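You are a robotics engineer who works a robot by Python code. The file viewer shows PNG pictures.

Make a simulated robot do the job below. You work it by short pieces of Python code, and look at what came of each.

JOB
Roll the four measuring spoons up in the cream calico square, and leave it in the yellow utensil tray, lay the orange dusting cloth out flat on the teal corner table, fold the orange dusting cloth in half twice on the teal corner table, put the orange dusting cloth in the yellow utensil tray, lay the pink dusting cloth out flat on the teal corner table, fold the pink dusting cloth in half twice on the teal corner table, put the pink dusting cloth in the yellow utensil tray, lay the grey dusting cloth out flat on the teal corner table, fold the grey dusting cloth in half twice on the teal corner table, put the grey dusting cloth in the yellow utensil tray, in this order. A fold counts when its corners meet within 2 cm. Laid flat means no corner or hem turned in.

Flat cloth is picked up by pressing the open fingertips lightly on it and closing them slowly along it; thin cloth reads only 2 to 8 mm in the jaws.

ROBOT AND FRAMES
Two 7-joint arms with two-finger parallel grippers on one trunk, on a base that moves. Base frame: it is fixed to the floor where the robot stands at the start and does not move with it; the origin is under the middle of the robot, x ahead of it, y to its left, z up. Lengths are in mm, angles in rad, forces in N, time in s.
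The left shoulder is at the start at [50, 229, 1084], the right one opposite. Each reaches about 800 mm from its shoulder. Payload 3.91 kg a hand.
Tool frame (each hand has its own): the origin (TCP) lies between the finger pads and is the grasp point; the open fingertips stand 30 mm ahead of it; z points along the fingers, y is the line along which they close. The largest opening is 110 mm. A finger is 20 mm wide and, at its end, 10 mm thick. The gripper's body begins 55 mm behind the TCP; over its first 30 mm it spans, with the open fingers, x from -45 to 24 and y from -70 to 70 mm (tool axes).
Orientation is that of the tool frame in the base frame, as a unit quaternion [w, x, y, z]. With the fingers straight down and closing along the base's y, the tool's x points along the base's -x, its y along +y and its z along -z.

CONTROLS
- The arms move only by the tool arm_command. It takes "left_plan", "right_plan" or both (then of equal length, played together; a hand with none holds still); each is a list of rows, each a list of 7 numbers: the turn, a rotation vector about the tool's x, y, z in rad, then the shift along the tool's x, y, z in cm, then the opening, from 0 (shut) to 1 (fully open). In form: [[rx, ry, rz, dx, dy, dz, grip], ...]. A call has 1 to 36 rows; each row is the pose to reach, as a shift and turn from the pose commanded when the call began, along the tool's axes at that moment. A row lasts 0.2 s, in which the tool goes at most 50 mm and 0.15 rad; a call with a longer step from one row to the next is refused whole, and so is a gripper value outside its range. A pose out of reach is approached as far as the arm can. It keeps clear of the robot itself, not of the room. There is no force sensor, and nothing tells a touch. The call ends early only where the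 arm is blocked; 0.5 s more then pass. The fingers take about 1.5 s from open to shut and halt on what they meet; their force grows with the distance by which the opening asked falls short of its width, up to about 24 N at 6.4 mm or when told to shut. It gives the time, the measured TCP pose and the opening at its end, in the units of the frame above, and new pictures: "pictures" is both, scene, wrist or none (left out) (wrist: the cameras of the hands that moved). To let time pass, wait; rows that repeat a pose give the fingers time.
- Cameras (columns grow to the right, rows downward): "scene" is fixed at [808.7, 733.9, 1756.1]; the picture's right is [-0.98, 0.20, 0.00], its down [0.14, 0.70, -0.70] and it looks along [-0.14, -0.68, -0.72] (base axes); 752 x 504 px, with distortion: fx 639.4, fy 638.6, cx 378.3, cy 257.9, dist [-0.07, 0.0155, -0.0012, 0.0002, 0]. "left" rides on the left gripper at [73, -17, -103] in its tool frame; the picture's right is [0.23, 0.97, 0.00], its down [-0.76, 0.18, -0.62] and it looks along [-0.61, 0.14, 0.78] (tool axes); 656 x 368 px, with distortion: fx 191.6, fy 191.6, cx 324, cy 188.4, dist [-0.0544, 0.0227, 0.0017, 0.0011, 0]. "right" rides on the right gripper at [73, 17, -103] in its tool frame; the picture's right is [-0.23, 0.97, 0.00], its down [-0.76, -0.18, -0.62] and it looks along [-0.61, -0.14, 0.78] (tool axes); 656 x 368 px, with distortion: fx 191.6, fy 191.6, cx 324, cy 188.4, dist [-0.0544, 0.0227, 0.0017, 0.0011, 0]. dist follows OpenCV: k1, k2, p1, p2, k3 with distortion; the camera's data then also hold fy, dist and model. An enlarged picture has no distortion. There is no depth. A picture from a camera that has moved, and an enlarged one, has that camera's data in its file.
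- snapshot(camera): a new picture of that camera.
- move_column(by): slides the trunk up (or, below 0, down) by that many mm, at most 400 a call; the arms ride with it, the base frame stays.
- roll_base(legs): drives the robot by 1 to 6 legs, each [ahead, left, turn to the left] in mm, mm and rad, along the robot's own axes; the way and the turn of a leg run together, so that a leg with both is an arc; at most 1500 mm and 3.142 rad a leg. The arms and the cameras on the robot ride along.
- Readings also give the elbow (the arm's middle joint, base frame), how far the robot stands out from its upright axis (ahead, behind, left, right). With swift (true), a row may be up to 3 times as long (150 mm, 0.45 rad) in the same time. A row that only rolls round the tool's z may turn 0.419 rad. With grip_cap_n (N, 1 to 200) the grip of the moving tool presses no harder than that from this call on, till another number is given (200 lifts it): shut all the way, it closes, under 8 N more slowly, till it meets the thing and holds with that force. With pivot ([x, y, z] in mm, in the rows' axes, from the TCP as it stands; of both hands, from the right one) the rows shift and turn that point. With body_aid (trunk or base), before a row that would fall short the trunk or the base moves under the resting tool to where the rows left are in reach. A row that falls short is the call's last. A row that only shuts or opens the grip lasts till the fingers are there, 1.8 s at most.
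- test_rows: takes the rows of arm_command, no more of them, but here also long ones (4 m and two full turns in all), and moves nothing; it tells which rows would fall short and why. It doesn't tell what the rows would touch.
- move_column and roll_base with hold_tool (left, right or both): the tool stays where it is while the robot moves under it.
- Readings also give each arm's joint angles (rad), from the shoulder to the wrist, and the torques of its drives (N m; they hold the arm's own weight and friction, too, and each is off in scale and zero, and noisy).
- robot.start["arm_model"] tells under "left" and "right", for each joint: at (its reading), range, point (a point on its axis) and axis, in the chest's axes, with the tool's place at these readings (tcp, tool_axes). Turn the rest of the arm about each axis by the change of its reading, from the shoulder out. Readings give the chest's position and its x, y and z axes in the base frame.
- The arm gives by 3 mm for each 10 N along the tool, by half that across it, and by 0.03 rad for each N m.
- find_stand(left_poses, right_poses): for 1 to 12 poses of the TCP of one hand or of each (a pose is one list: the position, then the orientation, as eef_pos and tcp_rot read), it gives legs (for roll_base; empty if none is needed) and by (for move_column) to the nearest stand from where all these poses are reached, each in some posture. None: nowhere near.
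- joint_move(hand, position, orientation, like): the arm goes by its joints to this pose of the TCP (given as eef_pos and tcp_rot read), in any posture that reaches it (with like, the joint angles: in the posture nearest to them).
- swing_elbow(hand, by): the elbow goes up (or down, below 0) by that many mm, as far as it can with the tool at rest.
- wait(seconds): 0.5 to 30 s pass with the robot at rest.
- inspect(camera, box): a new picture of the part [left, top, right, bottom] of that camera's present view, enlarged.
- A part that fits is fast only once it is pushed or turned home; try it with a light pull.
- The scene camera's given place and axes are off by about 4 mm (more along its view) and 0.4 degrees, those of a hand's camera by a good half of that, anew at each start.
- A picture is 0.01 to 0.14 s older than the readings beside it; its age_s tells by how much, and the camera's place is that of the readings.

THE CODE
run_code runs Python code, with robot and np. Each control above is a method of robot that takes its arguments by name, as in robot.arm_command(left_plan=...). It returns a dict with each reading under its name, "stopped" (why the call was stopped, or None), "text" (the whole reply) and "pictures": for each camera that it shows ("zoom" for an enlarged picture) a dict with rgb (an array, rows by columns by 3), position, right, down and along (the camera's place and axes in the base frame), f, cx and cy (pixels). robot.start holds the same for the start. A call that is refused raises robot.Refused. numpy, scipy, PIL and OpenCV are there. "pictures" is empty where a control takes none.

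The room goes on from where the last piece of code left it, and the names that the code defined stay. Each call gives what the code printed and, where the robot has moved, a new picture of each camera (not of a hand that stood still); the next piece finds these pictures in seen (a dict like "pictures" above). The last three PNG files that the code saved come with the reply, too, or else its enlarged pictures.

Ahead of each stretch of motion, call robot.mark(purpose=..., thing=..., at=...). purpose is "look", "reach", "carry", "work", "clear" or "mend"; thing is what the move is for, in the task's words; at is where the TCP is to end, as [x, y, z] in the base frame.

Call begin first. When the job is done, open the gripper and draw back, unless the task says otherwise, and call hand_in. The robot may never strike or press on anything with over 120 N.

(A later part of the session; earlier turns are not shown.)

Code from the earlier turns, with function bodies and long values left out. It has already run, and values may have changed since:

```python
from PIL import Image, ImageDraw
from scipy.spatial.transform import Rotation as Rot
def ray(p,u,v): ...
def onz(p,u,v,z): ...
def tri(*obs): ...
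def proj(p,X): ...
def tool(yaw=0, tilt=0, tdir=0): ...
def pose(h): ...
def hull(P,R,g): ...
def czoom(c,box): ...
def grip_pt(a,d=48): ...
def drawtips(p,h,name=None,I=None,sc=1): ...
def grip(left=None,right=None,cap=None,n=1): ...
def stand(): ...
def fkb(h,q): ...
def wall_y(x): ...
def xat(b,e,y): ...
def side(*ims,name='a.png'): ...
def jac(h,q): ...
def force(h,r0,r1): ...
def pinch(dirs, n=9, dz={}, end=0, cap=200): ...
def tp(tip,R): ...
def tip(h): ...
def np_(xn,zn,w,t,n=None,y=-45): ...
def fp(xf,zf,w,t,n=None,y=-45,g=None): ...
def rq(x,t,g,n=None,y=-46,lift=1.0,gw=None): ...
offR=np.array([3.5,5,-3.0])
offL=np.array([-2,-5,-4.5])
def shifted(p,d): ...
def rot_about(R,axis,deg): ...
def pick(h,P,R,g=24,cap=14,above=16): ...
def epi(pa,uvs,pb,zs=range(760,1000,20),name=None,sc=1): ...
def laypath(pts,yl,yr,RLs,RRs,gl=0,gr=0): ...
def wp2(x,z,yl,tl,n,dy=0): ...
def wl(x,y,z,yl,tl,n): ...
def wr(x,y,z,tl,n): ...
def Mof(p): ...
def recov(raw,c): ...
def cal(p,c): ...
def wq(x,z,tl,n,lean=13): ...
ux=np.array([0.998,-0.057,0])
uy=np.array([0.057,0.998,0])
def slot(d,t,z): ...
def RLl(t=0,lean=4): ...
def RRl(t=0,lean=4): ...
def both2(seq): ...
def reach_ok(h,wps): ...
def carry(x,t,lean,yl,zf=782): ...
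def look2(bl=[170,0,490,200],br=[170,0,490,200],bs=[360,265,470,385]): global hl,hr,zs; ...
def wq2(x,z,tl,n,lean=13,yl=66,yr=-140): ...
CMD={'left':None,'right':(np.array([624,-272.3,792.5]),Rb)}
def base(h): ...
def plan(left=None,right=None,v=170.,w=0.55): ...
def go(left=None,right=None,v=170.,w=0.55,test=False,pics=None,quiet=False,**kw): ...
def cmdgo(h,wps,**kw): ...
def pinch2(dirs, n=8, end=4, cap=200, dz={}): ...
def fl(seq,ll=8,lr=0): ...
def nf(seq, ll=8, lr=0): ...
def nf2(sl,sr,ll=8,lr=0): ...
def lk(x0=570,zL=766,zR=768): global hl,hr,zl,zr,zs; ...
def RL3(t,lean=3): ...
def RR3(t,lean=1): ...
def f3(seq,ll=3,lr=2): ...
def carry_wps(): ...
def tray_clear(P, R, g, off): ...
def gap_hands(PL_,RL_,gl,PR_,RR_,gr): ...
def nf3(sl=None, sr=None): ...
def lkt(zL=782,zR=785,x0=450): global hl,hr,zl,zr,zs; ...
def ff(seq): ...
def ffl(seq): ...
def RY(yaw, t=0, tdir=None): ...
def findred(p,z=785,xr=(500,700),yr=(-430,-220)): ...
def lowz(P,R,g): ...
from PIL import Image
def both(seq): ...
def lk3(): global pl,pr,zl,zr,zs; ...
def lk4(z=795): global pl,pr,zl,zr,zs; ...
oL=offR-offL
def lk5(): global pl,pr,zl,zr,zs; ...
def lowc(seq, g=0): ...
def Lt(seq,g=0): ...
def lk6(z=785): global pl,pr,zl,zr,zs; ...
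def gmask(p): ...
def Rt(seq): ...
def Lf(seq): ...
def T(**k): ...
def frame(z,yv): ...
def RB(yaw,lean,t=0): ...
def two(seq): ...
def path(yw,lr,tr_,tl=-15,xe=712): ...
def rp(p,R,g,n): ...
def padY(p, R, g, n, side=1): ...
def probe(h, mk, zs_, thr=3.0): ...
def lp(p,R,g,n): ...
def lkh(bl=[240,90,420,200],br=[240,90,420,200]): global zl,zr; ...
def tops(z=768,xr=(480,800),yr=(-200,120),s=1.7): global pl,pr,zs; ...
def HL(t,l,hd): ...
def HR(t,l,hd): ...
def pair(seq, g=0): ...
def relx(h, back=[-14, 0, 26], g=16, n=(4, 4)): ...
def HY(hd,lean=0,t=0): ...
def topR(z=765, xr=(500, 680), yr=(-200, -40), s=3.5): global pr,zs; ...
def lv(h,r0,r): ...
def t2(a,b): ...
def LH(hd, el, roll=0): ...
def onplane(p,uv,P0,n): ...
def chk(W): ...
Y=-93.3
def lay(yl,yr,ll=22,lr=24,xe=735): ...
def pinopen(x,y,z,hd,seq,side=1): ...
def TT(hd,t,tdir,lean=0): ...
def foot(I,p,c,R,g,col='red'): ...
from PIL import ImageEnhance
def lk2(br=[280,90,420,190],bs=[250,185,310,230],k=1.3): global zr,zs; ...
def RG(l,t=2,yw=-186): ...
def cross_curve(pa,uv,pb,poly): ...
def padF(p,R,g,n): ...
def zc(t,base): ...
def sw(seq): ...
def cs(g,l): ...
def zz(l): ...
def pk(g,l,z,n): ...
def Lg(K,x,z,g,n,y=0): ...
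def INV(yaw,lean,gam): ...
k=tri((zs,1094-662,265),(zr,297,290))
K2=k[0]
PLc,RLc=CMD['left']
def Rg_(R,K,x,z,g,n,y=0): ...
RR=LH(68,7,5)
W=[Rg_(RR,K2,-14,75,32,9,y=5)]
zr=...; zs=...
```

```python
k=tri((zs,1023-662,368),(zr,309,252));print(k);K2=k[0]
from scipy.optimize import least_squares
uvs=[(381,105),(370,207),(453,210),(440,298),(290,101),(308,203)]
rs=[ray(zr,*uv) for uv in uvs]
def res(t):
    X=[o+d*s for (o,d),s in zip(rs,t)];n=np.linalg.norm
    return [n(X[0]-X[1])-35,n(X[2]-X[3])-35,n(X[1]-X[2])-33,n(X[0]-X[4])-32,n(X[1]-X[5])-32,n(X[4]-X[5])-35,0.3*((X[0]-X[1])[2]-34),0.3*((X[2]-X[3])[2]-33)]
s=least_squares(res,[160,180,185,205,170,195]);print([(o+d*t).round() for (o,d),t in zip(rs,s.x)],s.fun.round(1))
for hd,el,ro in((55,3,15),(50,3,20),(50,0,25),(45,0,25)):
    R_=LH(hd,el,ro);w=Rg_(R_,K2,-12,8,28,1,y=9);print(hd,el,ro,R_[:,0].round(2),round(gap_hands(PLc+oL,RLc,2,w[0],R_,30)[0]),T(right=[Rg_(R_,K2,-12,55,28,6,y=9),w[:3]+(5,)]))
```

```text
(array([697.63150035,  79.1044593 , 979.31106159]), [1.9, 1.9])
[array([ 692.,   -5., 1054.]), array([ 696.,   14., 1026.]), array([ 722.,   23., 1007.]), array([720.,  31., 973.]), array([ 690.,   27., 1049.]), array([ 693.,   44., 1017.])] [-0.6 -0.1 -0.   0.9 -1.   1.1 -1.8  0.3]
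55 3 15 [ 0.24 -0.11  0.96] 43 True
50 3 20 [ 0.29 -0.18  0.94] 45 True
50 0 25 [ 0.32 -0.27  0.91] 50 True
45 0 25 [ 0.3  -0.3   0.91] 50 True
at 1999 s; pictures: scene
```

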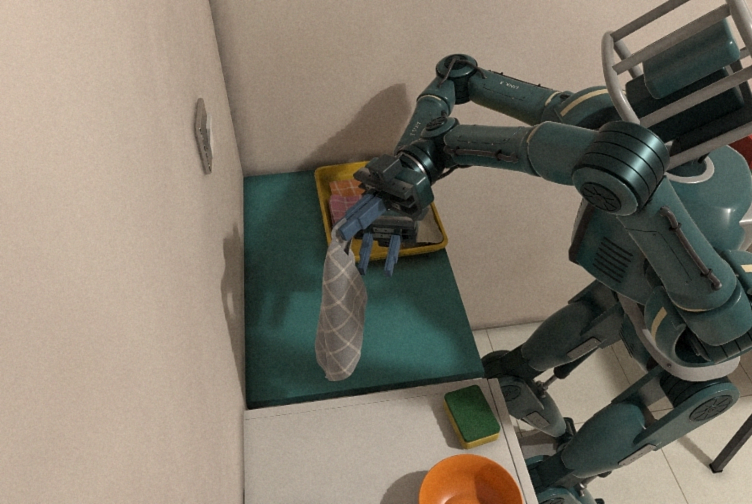

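```python
robot.mark(purpose='reach',thing='grey dusting cloth',at=[685,140,985])
Rn=LH(62,38,180);RR=LH(40,10,0)
W=dict(left=[lp((735,150,1175),Rn,0,9)],right=[rp((655,38,998),LH(58,8,3),34,3),rp((622,85,998),RR,36,6)]);chk(W)
if go(**W,test=True):
    r=go(**W,grip_cap_n=8);robot.wait(seconds=2)
    zr=czoom('right',[250,20,450,190]);zs=shifted(czoom('scene',[315,255,425,385]),offR)
    side(ImageEnhance.Brightness(Image.fromarray(zr['rgb'])).enhance(1.4),ImageEnhance.Brightness(Image.fromarray(zs['rgb'])).enhance(1.2),name='b.png')
```

```text
tip distance 200..227, least gap 52
left rows 9 min tip z 1154 body z 1093 max x 778 y -38..160
right rows 9 min tip z 987 body z 960 max x 702 y -138..108
every row is in reach
t 2001.7 stopped: None
  left [724.5, 128.6, 1192.7] z [ 0.37  0.69 -0.62] x [-0.29 -0.54 -0.79] w 2.1 elb [ 465.  230. 1288.] q [ 2.34 -0.18 -2.14  0.93 -1.43  1.92 -1.3 ]
  right [599.6, 66.7, 1003.5] z [ 0.76  0.63 -0.17] x [0.13 0.11 0.99] w 36.1 elb [ 452. -353. 1044.] q [ 1.4   0.76 -1.62  2.42 -0.   -0.94 -1.68]
at 2004 s; pictures: scene, right, left, b.png
```

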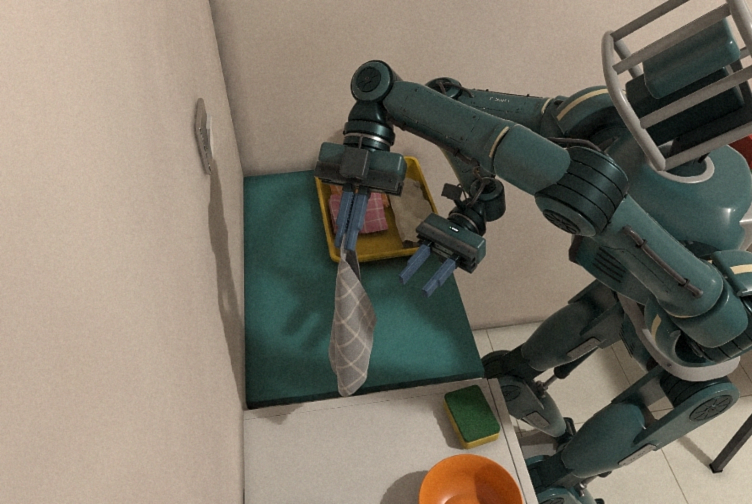

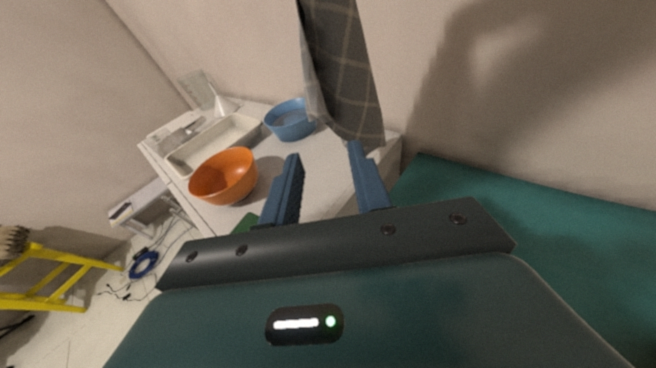

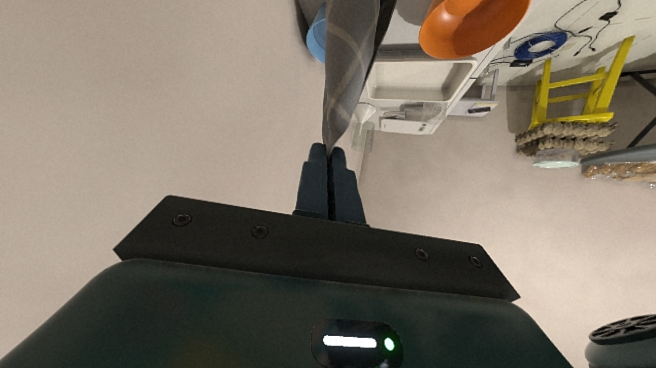

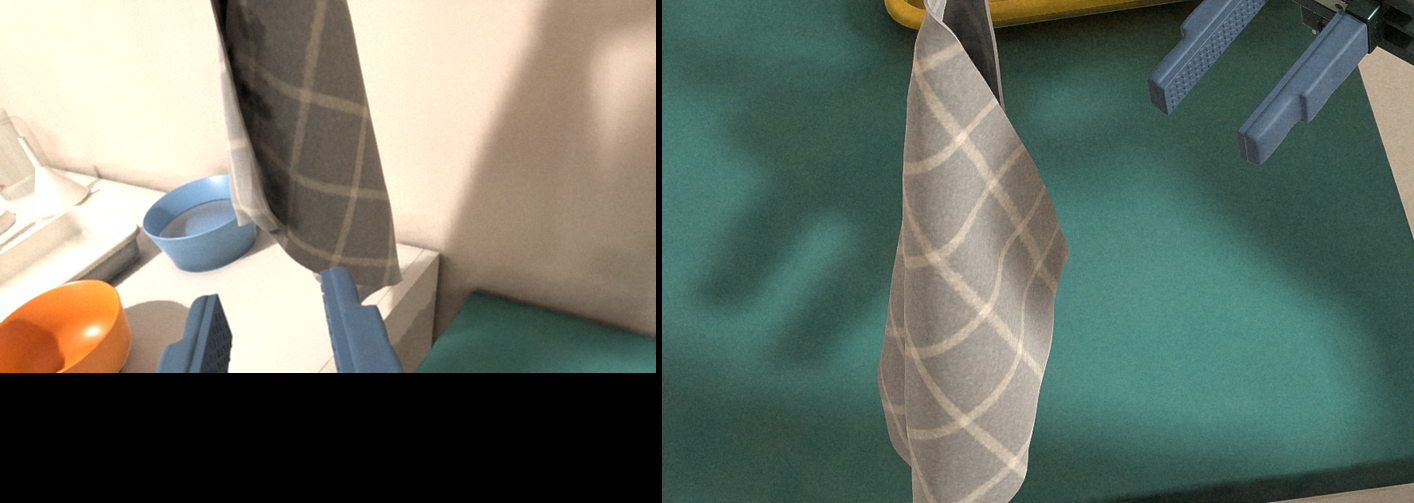

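```python
zr=czoom('right',[290,70,370,145]);zs=shifted(czoom('scene',[350,295,390,345]),offR)
side(ImageEnhance.Brightness(Image.fromarray(zr['rgb'])).enhance(1.6),ImageEnhance.Brightness(Image.fromarray(zs['rgb'])).enhance(1.2),name='b.png')
zl=shifted(czoom('left',[320,0,420,60]),oL);ImageEnhance.Brightness(Image.fromarray(zl['rgb'])).enhance(1.8).save('c.png');print(zr['position'],zr['f'])
```

```text
[ 541.03539768   -2.89698684 1094.74412046] 920.8
at 2005 s; pictures: b.png, c.png
```

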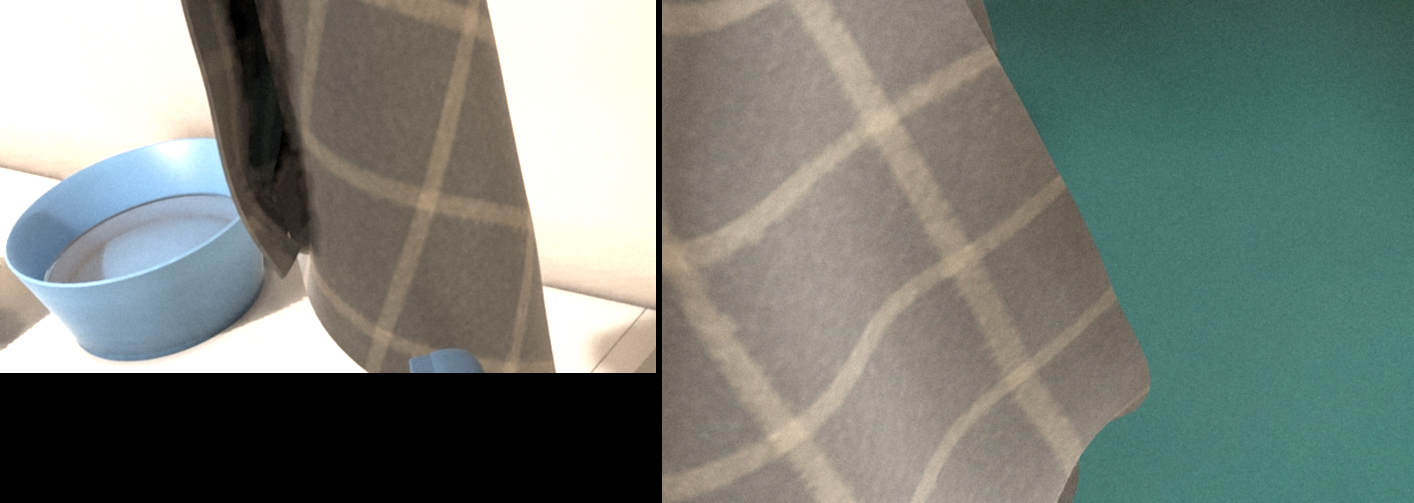

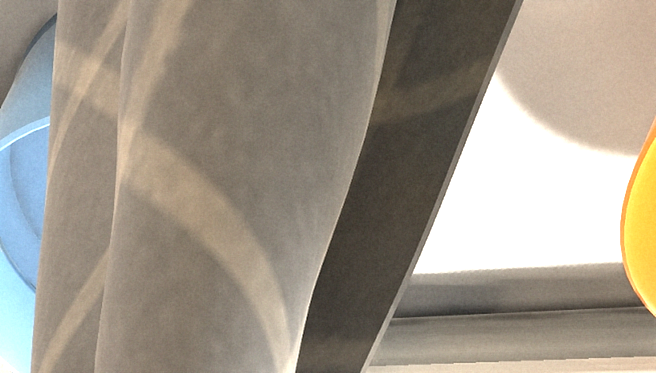

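```python
robot.wait(seconds=3)
ims=[]
for i in range(2):
    zr=czoom('right',[290,70,370,145]);ims.append(ImageEnhance.Brightness(Image.fromarray(zr['rgb'])).enhance(1.6))
    if i==0:
        import time;time.sleep(0.4)
side(*ims,name='a.png')
zs=shifted(czoom('scene',[350,295,390,345]),offR);Image.fromarray(zs['rgb']).save('b.png')
```

```text
at 2009 s; pictures: scene, a.png, b.png
```

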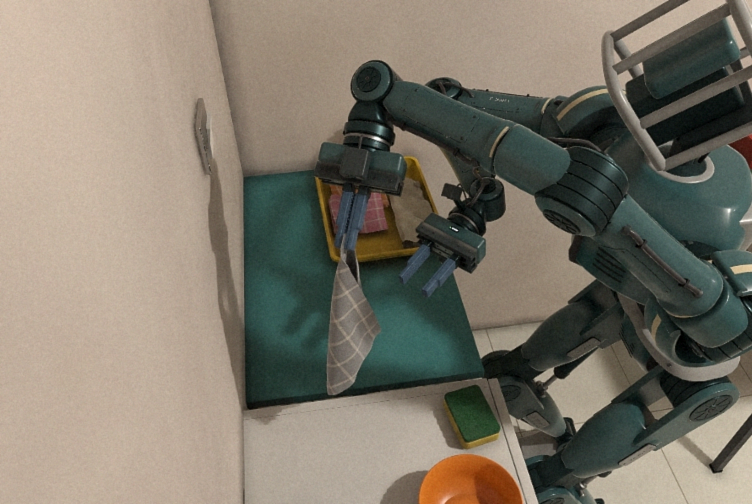

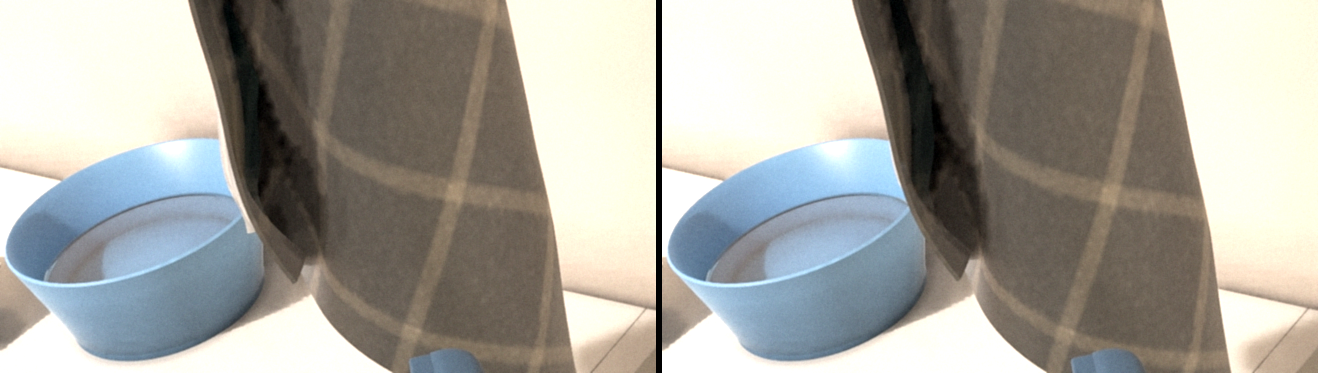

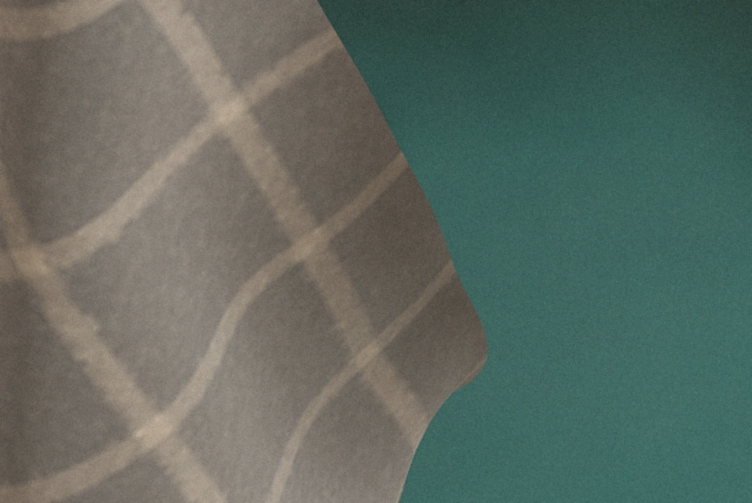

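```python
print('bend',tri((zs,487,355),(zr,258,232)),tri((zs,487,355),(zr,280,260)),tri((zs,487,355),(zr,297,280)))
print('e1',tri((zs,453,265),(zr,252,210)))
P,R=pose('right')
A1,A2,A3=[ray(zr,*uv) for uv in[(490,8),(450,195),(405,335)]]
for D in(170,190,210,230,250):
    X2=A2[0]+A2[1]*D;out=[]
    for o,d in(A1,A3):
        b=(X2-o)@d;c=np.linalg.norm(X2-o)**2-b*b
        out.append([(o+d*t).round() for t in(b-np.sqrt(max(35**2-c,0)),b+np.sqrt(max(35**2-c,0)))] if c<35**2 else 'none')
    print(D,X2.round(),out)
print(tip('left')+oL)
```

```text
bend (array([689.35362132, 156.2567149 , 987.7167076 ]), [0.4, 0.4]) (array([688.5676499 , 151.0062185 , 981.15926081]), [0.0, 0.0]) (array([688.07892435, 147.02928606, 976.31449715]), [0.4, 0.4])
e1 (array([689.06591362, 149.52971495, 997.51075267]), [4.9, 4.9])
170 [ 666.   83. 1018.] [[array([ 659.,   69., 1049.]), array([ 695.,   91., 1035.])], [array([ 633.,   71., 1015.]), array([666.,  98., 986.])]]
190 [ 681.   93. 1009.] [[array([ 679.,   81., 1042.]), array([ 708.,   99., 1030.])], [array([ 648.,   83., 1002.]), array([677., 107., 977.])]]
210 [ 695.  104. 1000.] [[array([ 700.,   94., 1033.]), array([ 718.,  105., 1027.])], [array([663.,  96., 989.]), array([687., 115., 968.])]]
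230 [710. 114. 991.] ['none', [array([679., 109., 975.]), array([697., 123., 960.])]]
250 [725. 124. 982.] ['none', [array([699., 125., 958.]), array([702., 127., 955.])]]
[ 741.16336755  159.4149754  1175.70362133]
at 2009 s; pictures: none, as the robot has not moved
```

```python
zr=czoom('right',[290,60,370,145]);zs=shifted(czoom('scene',[350,295,390,345]),offR)
I=ImageEnhance.Brightness(Image.fromarray(zr['rgb'])).enhance(2.0);d=ImageDraw.Draw(I)
for uv in[(487,355),(453,265),(403,155),(340,35)]:
    for z in range(980,1080,10):
        X=onz(zs,*uv,z);u,v=proj(zr,X)[0]
        d.ellipse([u-1.5,v-1.5,u+1.5,v+1.5],fill={355:'red',265:'yellow',155:'cyan',35:'lime'}[uv[1]])
        if uv[1]==155: d.text((u+5,v-5),str(z),fill='cyan')
side(I.resize((1312,746),Image.LANCZOS),name='a.png');Image.fromarray(zs['rgb']).save('b.png')
for uv in[(453,265),(403,155)]: print([onz(zs,*uv,z).round() for z in(1000,1010,1020,1030,1040)])
```

```text
[array([ 693.,  148., 1000.]), array([ 695.,  156., 1010.]), array([ 696.,  163., 1020.]), array([ 698.,  171., 1030.]), array([ 699.,  179., 1040.])]
[array([ 696.,  125., 1000.]), array([ 698.,  133., 1010.]), array([ 699.,  141., 1020.]), array([ 701.,  150., 1030.]), array([ 702.,  158., 1040.])]
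at 2009 s; pictures: a.png, b.png
```

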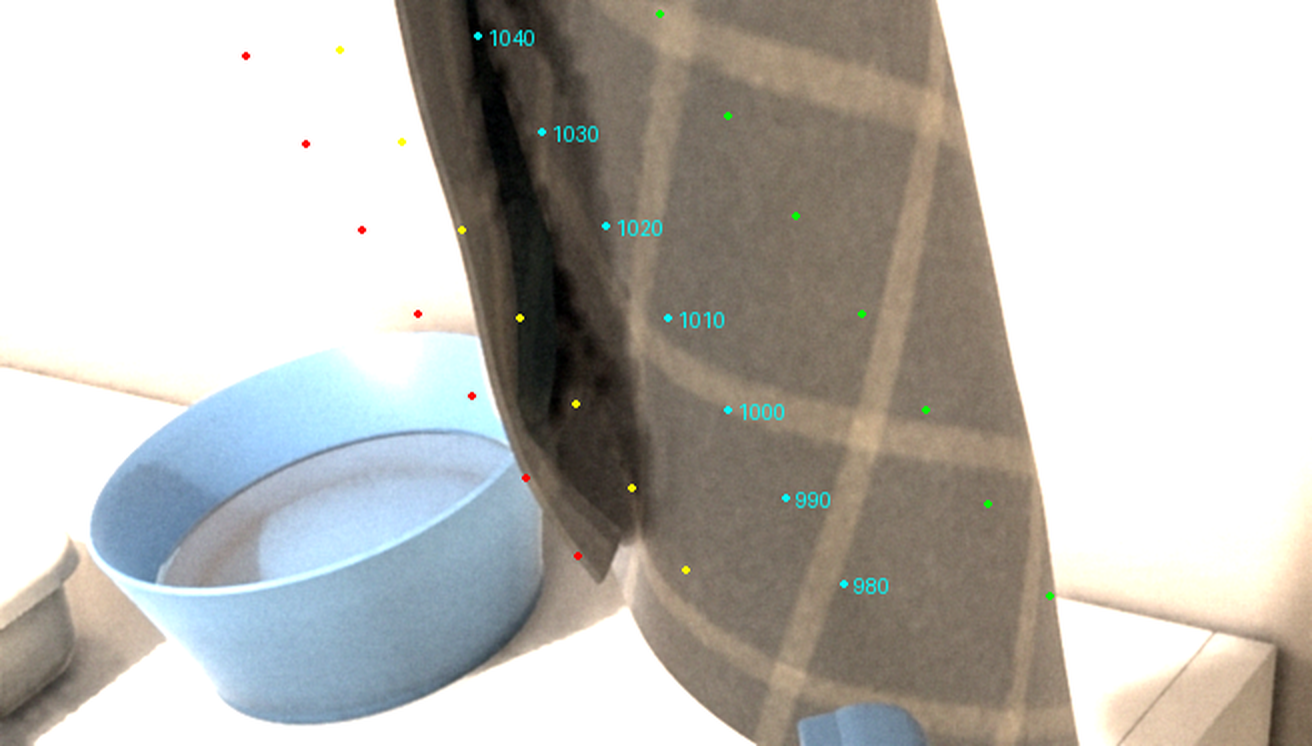

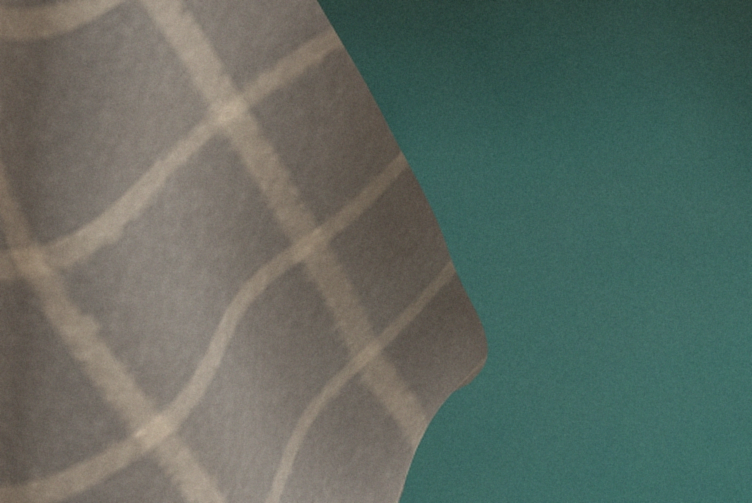

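```python
RR=LH(47,10,0);zz_=RR[:,2];T1=np.array([698.5,183.4,1003])
W=[rp(T1-70*zz_,RR,26,5),rp(T1-30*zz_,RR,26,4)]
robot.mark(purpose='reach',thing='grey dusting cloth',at=[float(v) for v in T1-30*zz_-[0,0,15]])
chk(dict(left=[(CMD['left'][0],CMD['left'][1],0,9)],right=W+[rp(T1,RR,26,4)]))
if go(right=W+[rp(T1,RR,26,4)],test=True):
    r=go(right=W,grip_cap_n=200)
    zr=czoom('right',[280,90,390,190]);zs=shifted(czoom('scene',[350,290,410,355]),offR)
    side(ImageEnhance.Brightness(Image.fromarray(zr['rgb'])).enhance(1.7),zs['rgb'],name='b.png')
```

```text
tip distance 179..221, least gap 66
right rows 13 min tip z 991 body z 971 max x 717 y -71..200
every row is in reach
t 2011.0 stopped: None
  right [659.0, 141.3, 1013.3] z [ 0.67  0.72 -0.17] x [0.12 0.12 0.98] w 25.5 elb [ 497. -294. 1057.] q [ 1.47  0.52 -1.61  2.08  0.11 -0.71 -1.72]
at 2011 s; pictures: scene, right, b.png
```

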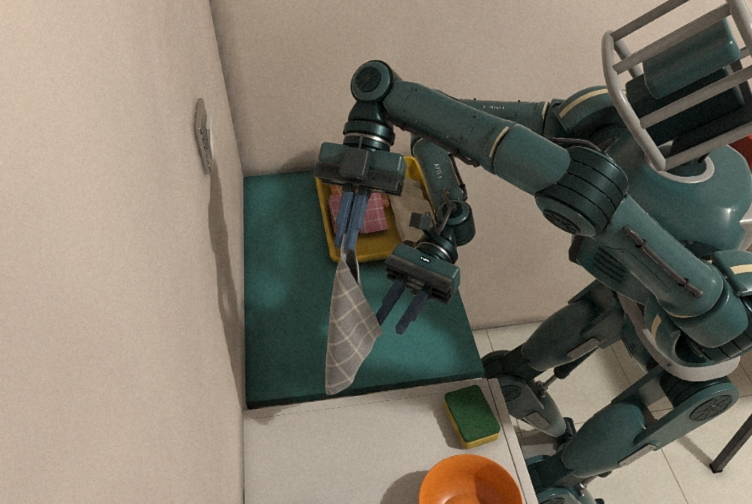

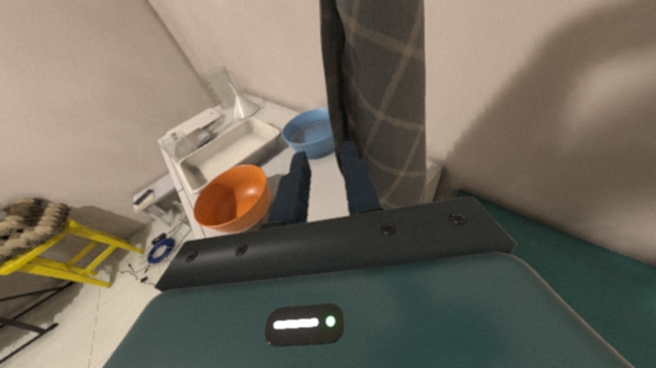

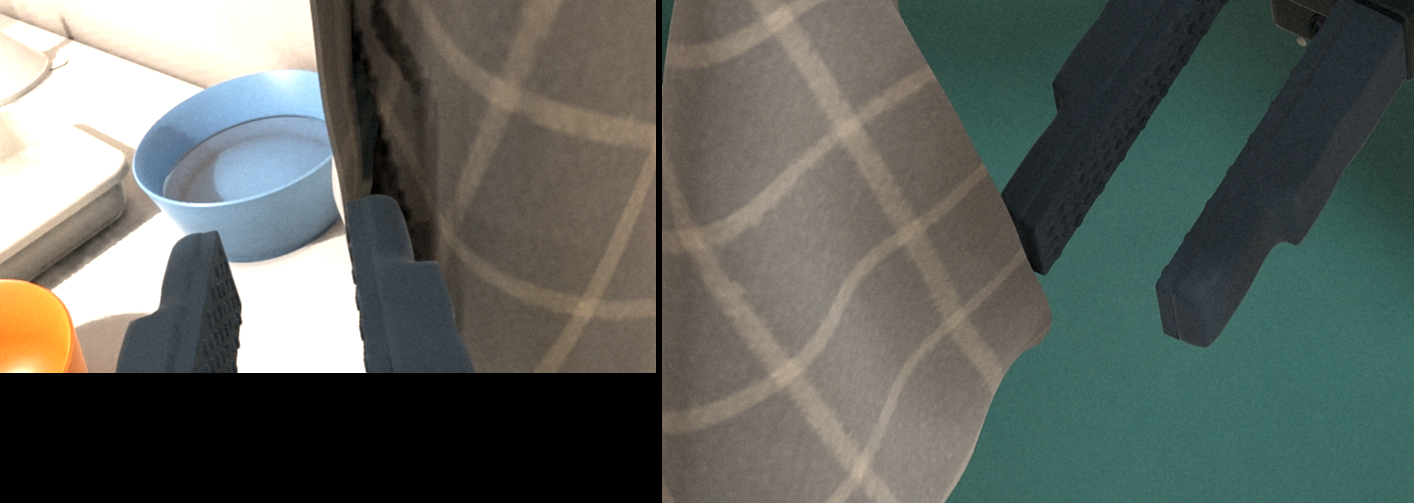

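```python
T1=T1+3.5*RR[:,1]+[0,0,3]
r=go(right=[rp(T1-22*zz_,RR,26,2),rp(T1,RR,26,4)],grip_cap_n=200)
zr=czoom('right',[280,100,390,200]);zs=shifted(czoom('scene',[350,290,410,355]),offR)
side(ImageEnhance.Brightness(Image.fromarray(zr['rgb'])).enhance(1.7),zs['rgb'],name='b.png')
```

```text
t 2014.5 stopped: None
  right [681.7, 159.5, 1011.8] z [ 0.67  0.72 -0.17] x [0.12 0.12 0.98] w 25.5 elb [ 507. -274. 1058.] q [ 1.48  0.45 -1.61  1.96  0.12 -0.67 -1.72]
at 2015 s; pictures: scene, right, b.png
```

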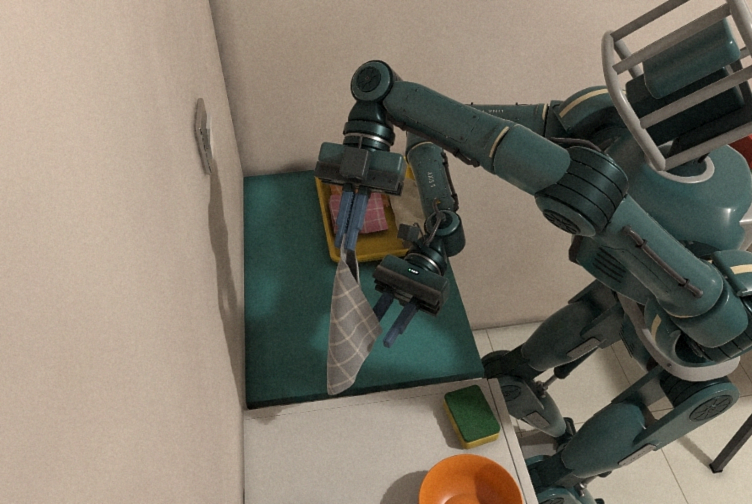

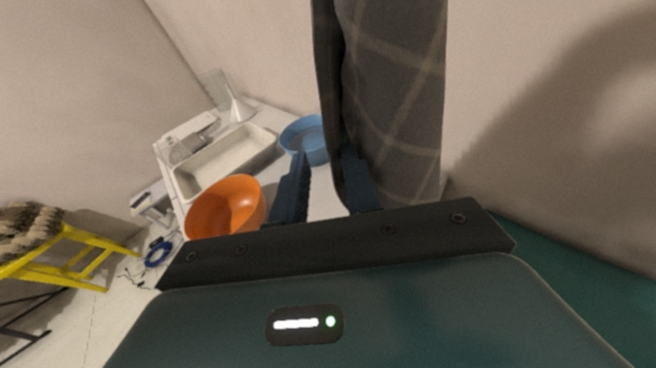

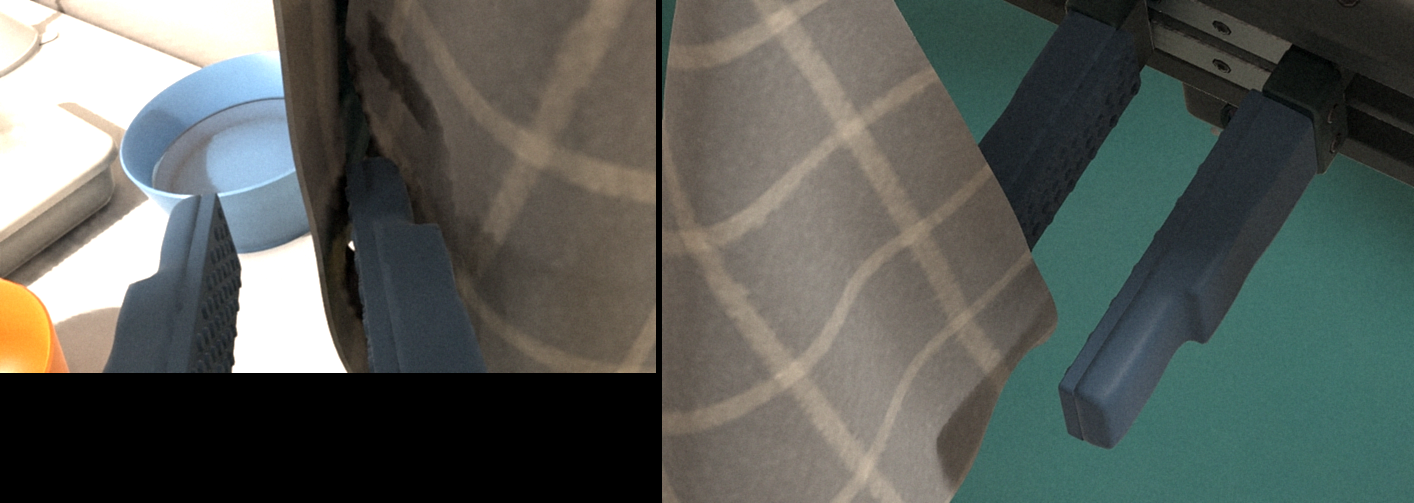

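```python
Tp=T1+13*RR[:,1]      # end of the far pad
def fp(p,g,n): return (tp(np.array(p,float),RR)-RR[:,1]*g/2,RR,g,n)
r=go(right=[fp(Tp-3*RR[:,1]-[0,0,6]-1*zz_,14,3),fp(Tp-5*RR[:,1]-[0,0,19]-4*zz_,9,4)],grip_cap_n=200,quiet=True)
zr=czoom('right',[280,110,390,205]);zs=shifted(czoom('scene',[355,300,410,355]),offR)
side(ImageEnhance.Brightness(Image.fromarray(zr['rgb'])).enhance(1.9),ImageEnhance.Brightness(Image.fromarray(zs['rgb'])).enhance(1.3),name='b.png')
```

```text
at 2017 s; pictures: scene, right, b.png
```

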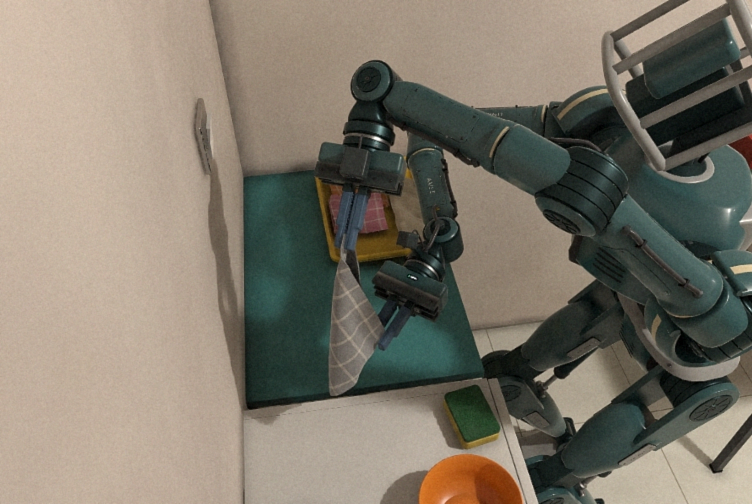

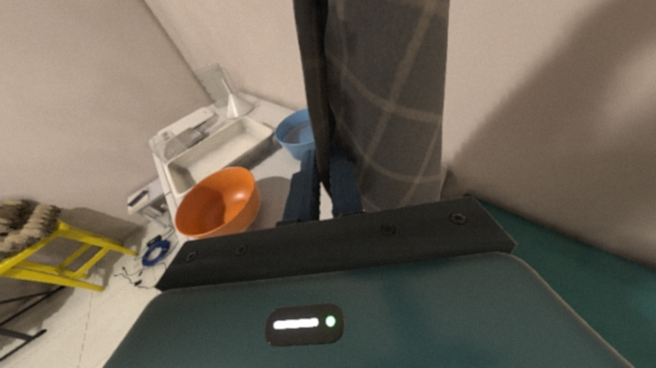

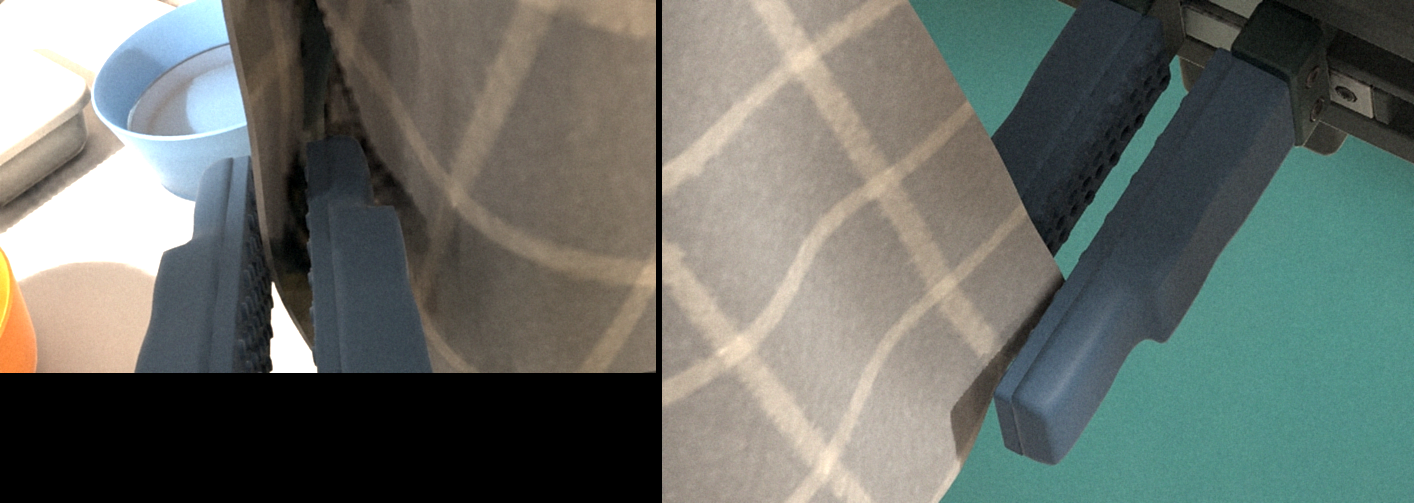

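```python
r=go(right=[fp(Tp-7*RR[:,1]-[0,0,21]-4*zz_,4.5,2)],grip_cap_n=200,quiet=True)
r=pinch2({'right':[0,0,0]},n=2,end=0,cap=8)
zr=czoom('right',[280,110,390,205]);zs=shifted(czoom('scene',[355,300,410,355]),offR)
side(ImageEnhance.Brightness(Image.fromarray(zr['rgb'])).enhance(1.9),ImageEnhance.Brightness(Image.fromarray(zs['rgb'])).enhance(1.3),name='b.png')
print(robot.start['arm_model']['left']['range'],r['left_joint angles'],tip('left')+oL,tip('right'))
```

```text
t 2019.3 stopped: None
  right [681.8, 154.1, 991.2] z [ 0.67  0.72 -0.17] x [0.12 0.12 0.99] w 2.1 elb [ 503. -278. 1041.] q [ 1.42  0.46 -1.61  1.96  0.05 -0.65 -1.72]
[[-1.15192, 2.96706], [-0.40143, 2.56563], [-2.56563, 2.56563], [0.03491, 2.51327], [-2.86234, 2.86234], [-2.00713, 2.00713], [-3.00197, 3.00197]] [2.342, -0.18, -2.136, 0.932, -1.431, 1.918, -1.304] [ 741.16336755  159.5149754  1175.80362133] [701.94721708 175.7310692  986.0827264 ]
at 2019 s; pictures: scene, right, b.png
```

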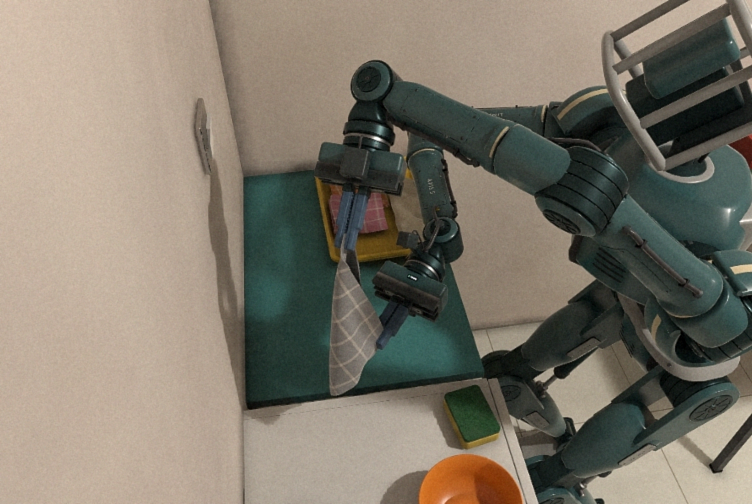

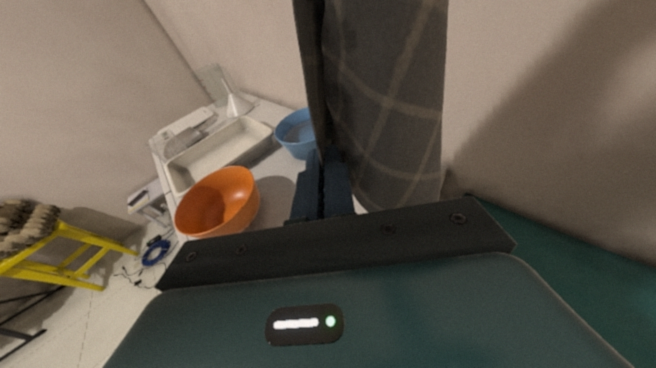

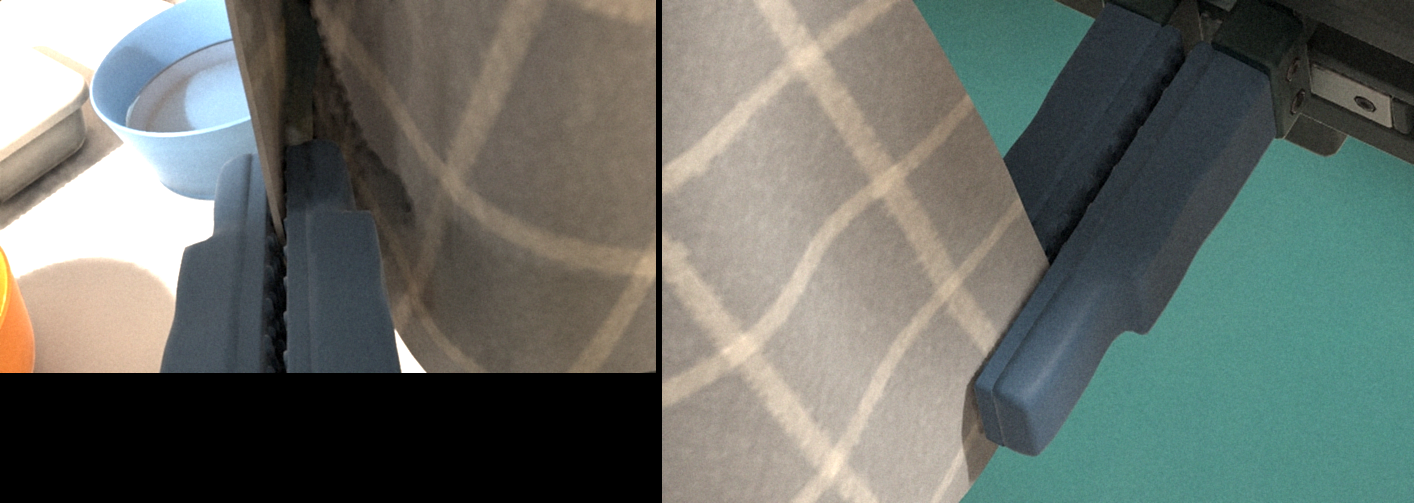

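```python
def LO(yaw,lean,t=0): return rot_about(rot_about(tool(yaw),ux,-lean),uy,-t)
def twoO(seq):
    L=[];R_=[]
    for xl,xr,zl_,zr_,yl,yr,(tl,ll),(lr,tr_),n in seq:
        x=(xl+xr)/2;sh=-(x-650)*0.057;A_=LO(266.7,ll,tl);B_=RB(Y,lr,tr_);dx=(yl-yr)/2*0.057
        L.append((tp(np.array([xl+dx,yl+sh,zl_])+offL,A_),A_,0,n));R_.append((tp(np.array([xr-dx,yr+sh,zr_])+offR,B_),B_,0,n))
    return dict(left=L,right=R_)
W1=dict(left=[lp((700,130,1140),LO(125,0,18),0,9),lp((640,100,1095),LO(195,25,10),0,8)],right=[rp((665,75,990),LH(62,20),0,9),rp((610,-30,1005),LH(78,42),0,8)])
W2=twoO([(525,525,1033,1025,62,-143,(0,55),(8,0),6)])
W2['left']=[lp((570,76,1055),LO(243,45,4),0,6)]+W2['left'];W2['right']=[rp((560,-105,1018),LH(85,65),0,6)]+W2['right']
chk(W1);go(**W1,test=True)
# reach of the later poses, tested from a stand-in start
def reach(h,ws):
    out=[]
    for P,R,g,n in ws:
        q=Rot.from_matrix(R).as_quat();s=robot.find_stand(**{h+'_poses':[[float(v) for v in P]+[float(q[3]),float(q[0]),float(q[1]),float(q[2])]]})
        out.append((s.get('legs'),s.get('by')))
    return out
W3=twoO([(436,444,1012,1005,62,-143,(0,55),(8,0),6),(434,442,950,942,62,-143,(0,55),(8,0),5),(512,512,880,872,62,-143,(-4,50),(8,-4),6),(570,570,843,835,62,-143,(-8,46),(8,-8),5),(650,650,815,806,62,-143,(-10,43),(8,-11),6),(735,735,795,781,62,-143,(-10,40),(9,-12),7)])
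print(reach('left',W2['left']+W3['left']))
for w in W3['left']: 
    a,b=hull(*w[:3]);i=np.argmin(b[:,2]);print(b[i].round())
```

```text
tip distance 167..194, least gap 80
left rows 25 min tip z 1090 body z 1138 max x 778 y -31..236
right rows 25 min tip z 976 body z 957 max x 709 y -190..180
every row is in reach
[([], 0.0), ([], 0.0), ([], -100.0), ([], -100.0), ([], 0.0), ([], 0.0), ([], -100.0), ([[75.0, -150.0, 0.0]], 0.0)]
[ 409.  224. 1002.]
[407. 224. 940.]
[565. 215. 881.]
[625. 211. 851.]
[706. 205. 830.]
[793. 198. 817.]
at 2019 s; pictures: scene
```

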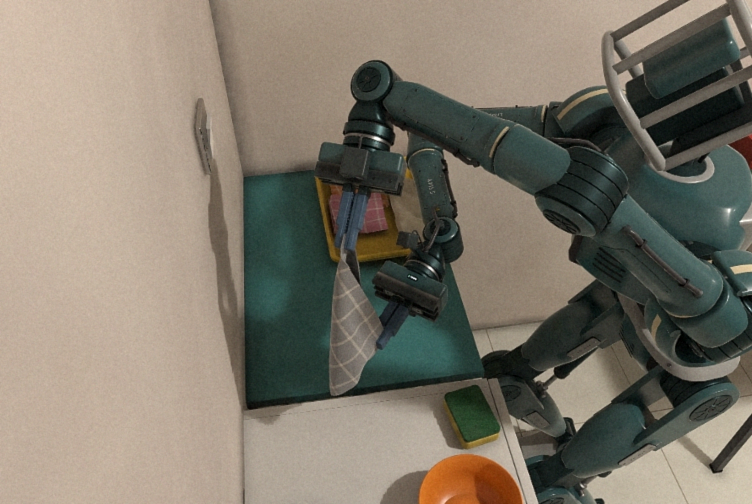

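```python
robot.mark(purpose='work',thing='lay the grey dusting cloth out flat',at=[525,-134,1052])
r=go(**W1,grip_cap_n=8)
if not r['stopped']:
    for yaw,ll,tl in((266.7,45,-10),(266.7,40,-15),(266.7,35,-15),(266.7,30,-18),(255,40,-15)):
        def LO2(l,t): return LO(yaw,l,t)
        seqs=[lp((575,76,1055),LO(238,36,-2),0,6),lp((531,66,1030),LO2(ll,tl),0,6)]
        later=[lp((442,70,1008),LO2(ll,tl-3),0,6),lp((440,70,945),LO2(ll,tl-3),0,5),lp((516,65,876),LO2(ll-3,tl),0,6),lp((574,62,840),LO2(ll-6,tl),0,5),lp((654,57,810),LO2(min(ll-8,32),-12),0,6),lp((739,52,785),LO2(min(ll-10,28),-8),0,7)]
        print(yaw,ll,tl,[T(left=seqs+later[:i]) for i in range(0,7)])
```

```text
t 2024.8 stopped: None
  left [636.7, 113.6, 1121.8] z [ 0.12 -0.43 -0.89] x [0.97 0.22 0.03] w 2.1 elb [ 441.  442. 1287.] q [ 2.42  0.52 -2.03  1.67 -0.72  1.1   1.19]
  right [606.1, -50.9, 1025.3] z [ 0.16  0.73 -0.67] x [0.14 0.65 0.74] w 2.1 elb [ 358. -368. 1257.] q [ 2.52  0.81 -2.55  2.01 -0.25  0.61 -1.15]
266.7 45 -10 [True, True, True, True, True, True, True]
266.7 40 -15 [True, True, True, True, True, True, True]
266.7 35 -15 [True, True, True, True, True, True, True]
266.7 30 -18 [True, True, True, True, True, True, True]
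255 40 -15 [True, True, True, True, True, True, True]
at 2028 s; pictures: scene, right, left
```

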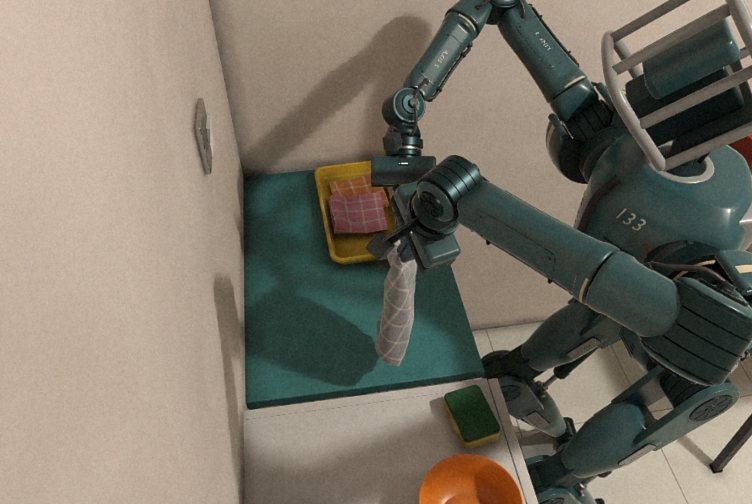

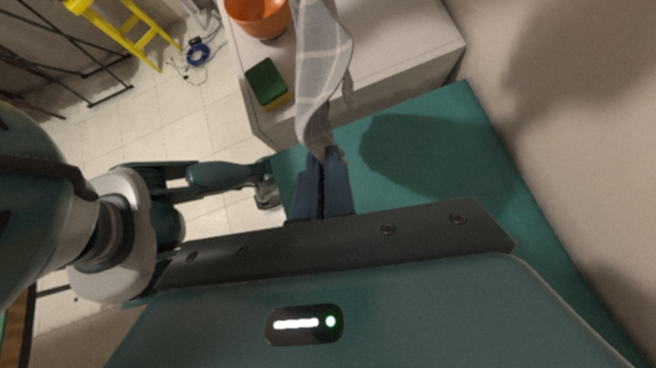

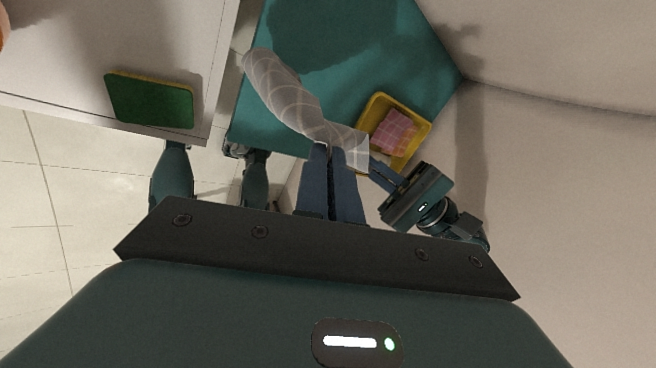

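```python
W2=twoO([(525,525,1033,1025,62,-143,(-8,50),(8,0),7)])
W2['left']=[lp((575,76,1058),LO(238,38,-2),0,7)]+W2['left'];W2['right']=[rp((560,-105,1018),LH(85,65),0,7)]+W2['right']
chk(W2)
if go(**W2,test=True):
    r=go(**W2,grip_cap_n=8);robot.wait(seconds=1.5)
    zs=czoom('scene',[380,150,560,370]);zl=czoom('left',[230,0,450,200]);zr=czoom('right',[240,0,400,190]);Image.fromarray(zs['rgb']).save('c.png');side(zl['rgb'],zr['rgb'],name='b.png')
```

```text
tip distance 172..205, least gap 137
left rows 16 min tip z 1020 body z 1031 max x 720 y 57..253
right rows 16 min tip z 999 body z 1032 max x 666 y -219..-26
every row is in reach
t 2031.3 stopped: None
  left [532.7, 87.5, 1047.2] z [-0.14 -0.76 -0.63] x [-0.07  0.65 -0.76] w 2.1 elb [ 432.  488. 1260.] q [ 2.39  0.68 -2.23  2.11 -0.22  0.61  2.18]
  right [523.3, -133.9, 1051.6] z [ 0.    0.14 -0.99] x [0.06 0.99 0.14] w 2.1 elb [ 326. -388. 1252.] q [ 2.62  0.92 -2.25  2.11 -0.88  1.38 -0.61]
at 2033 s; pictures: scene, right, left, c.png, b.png
```

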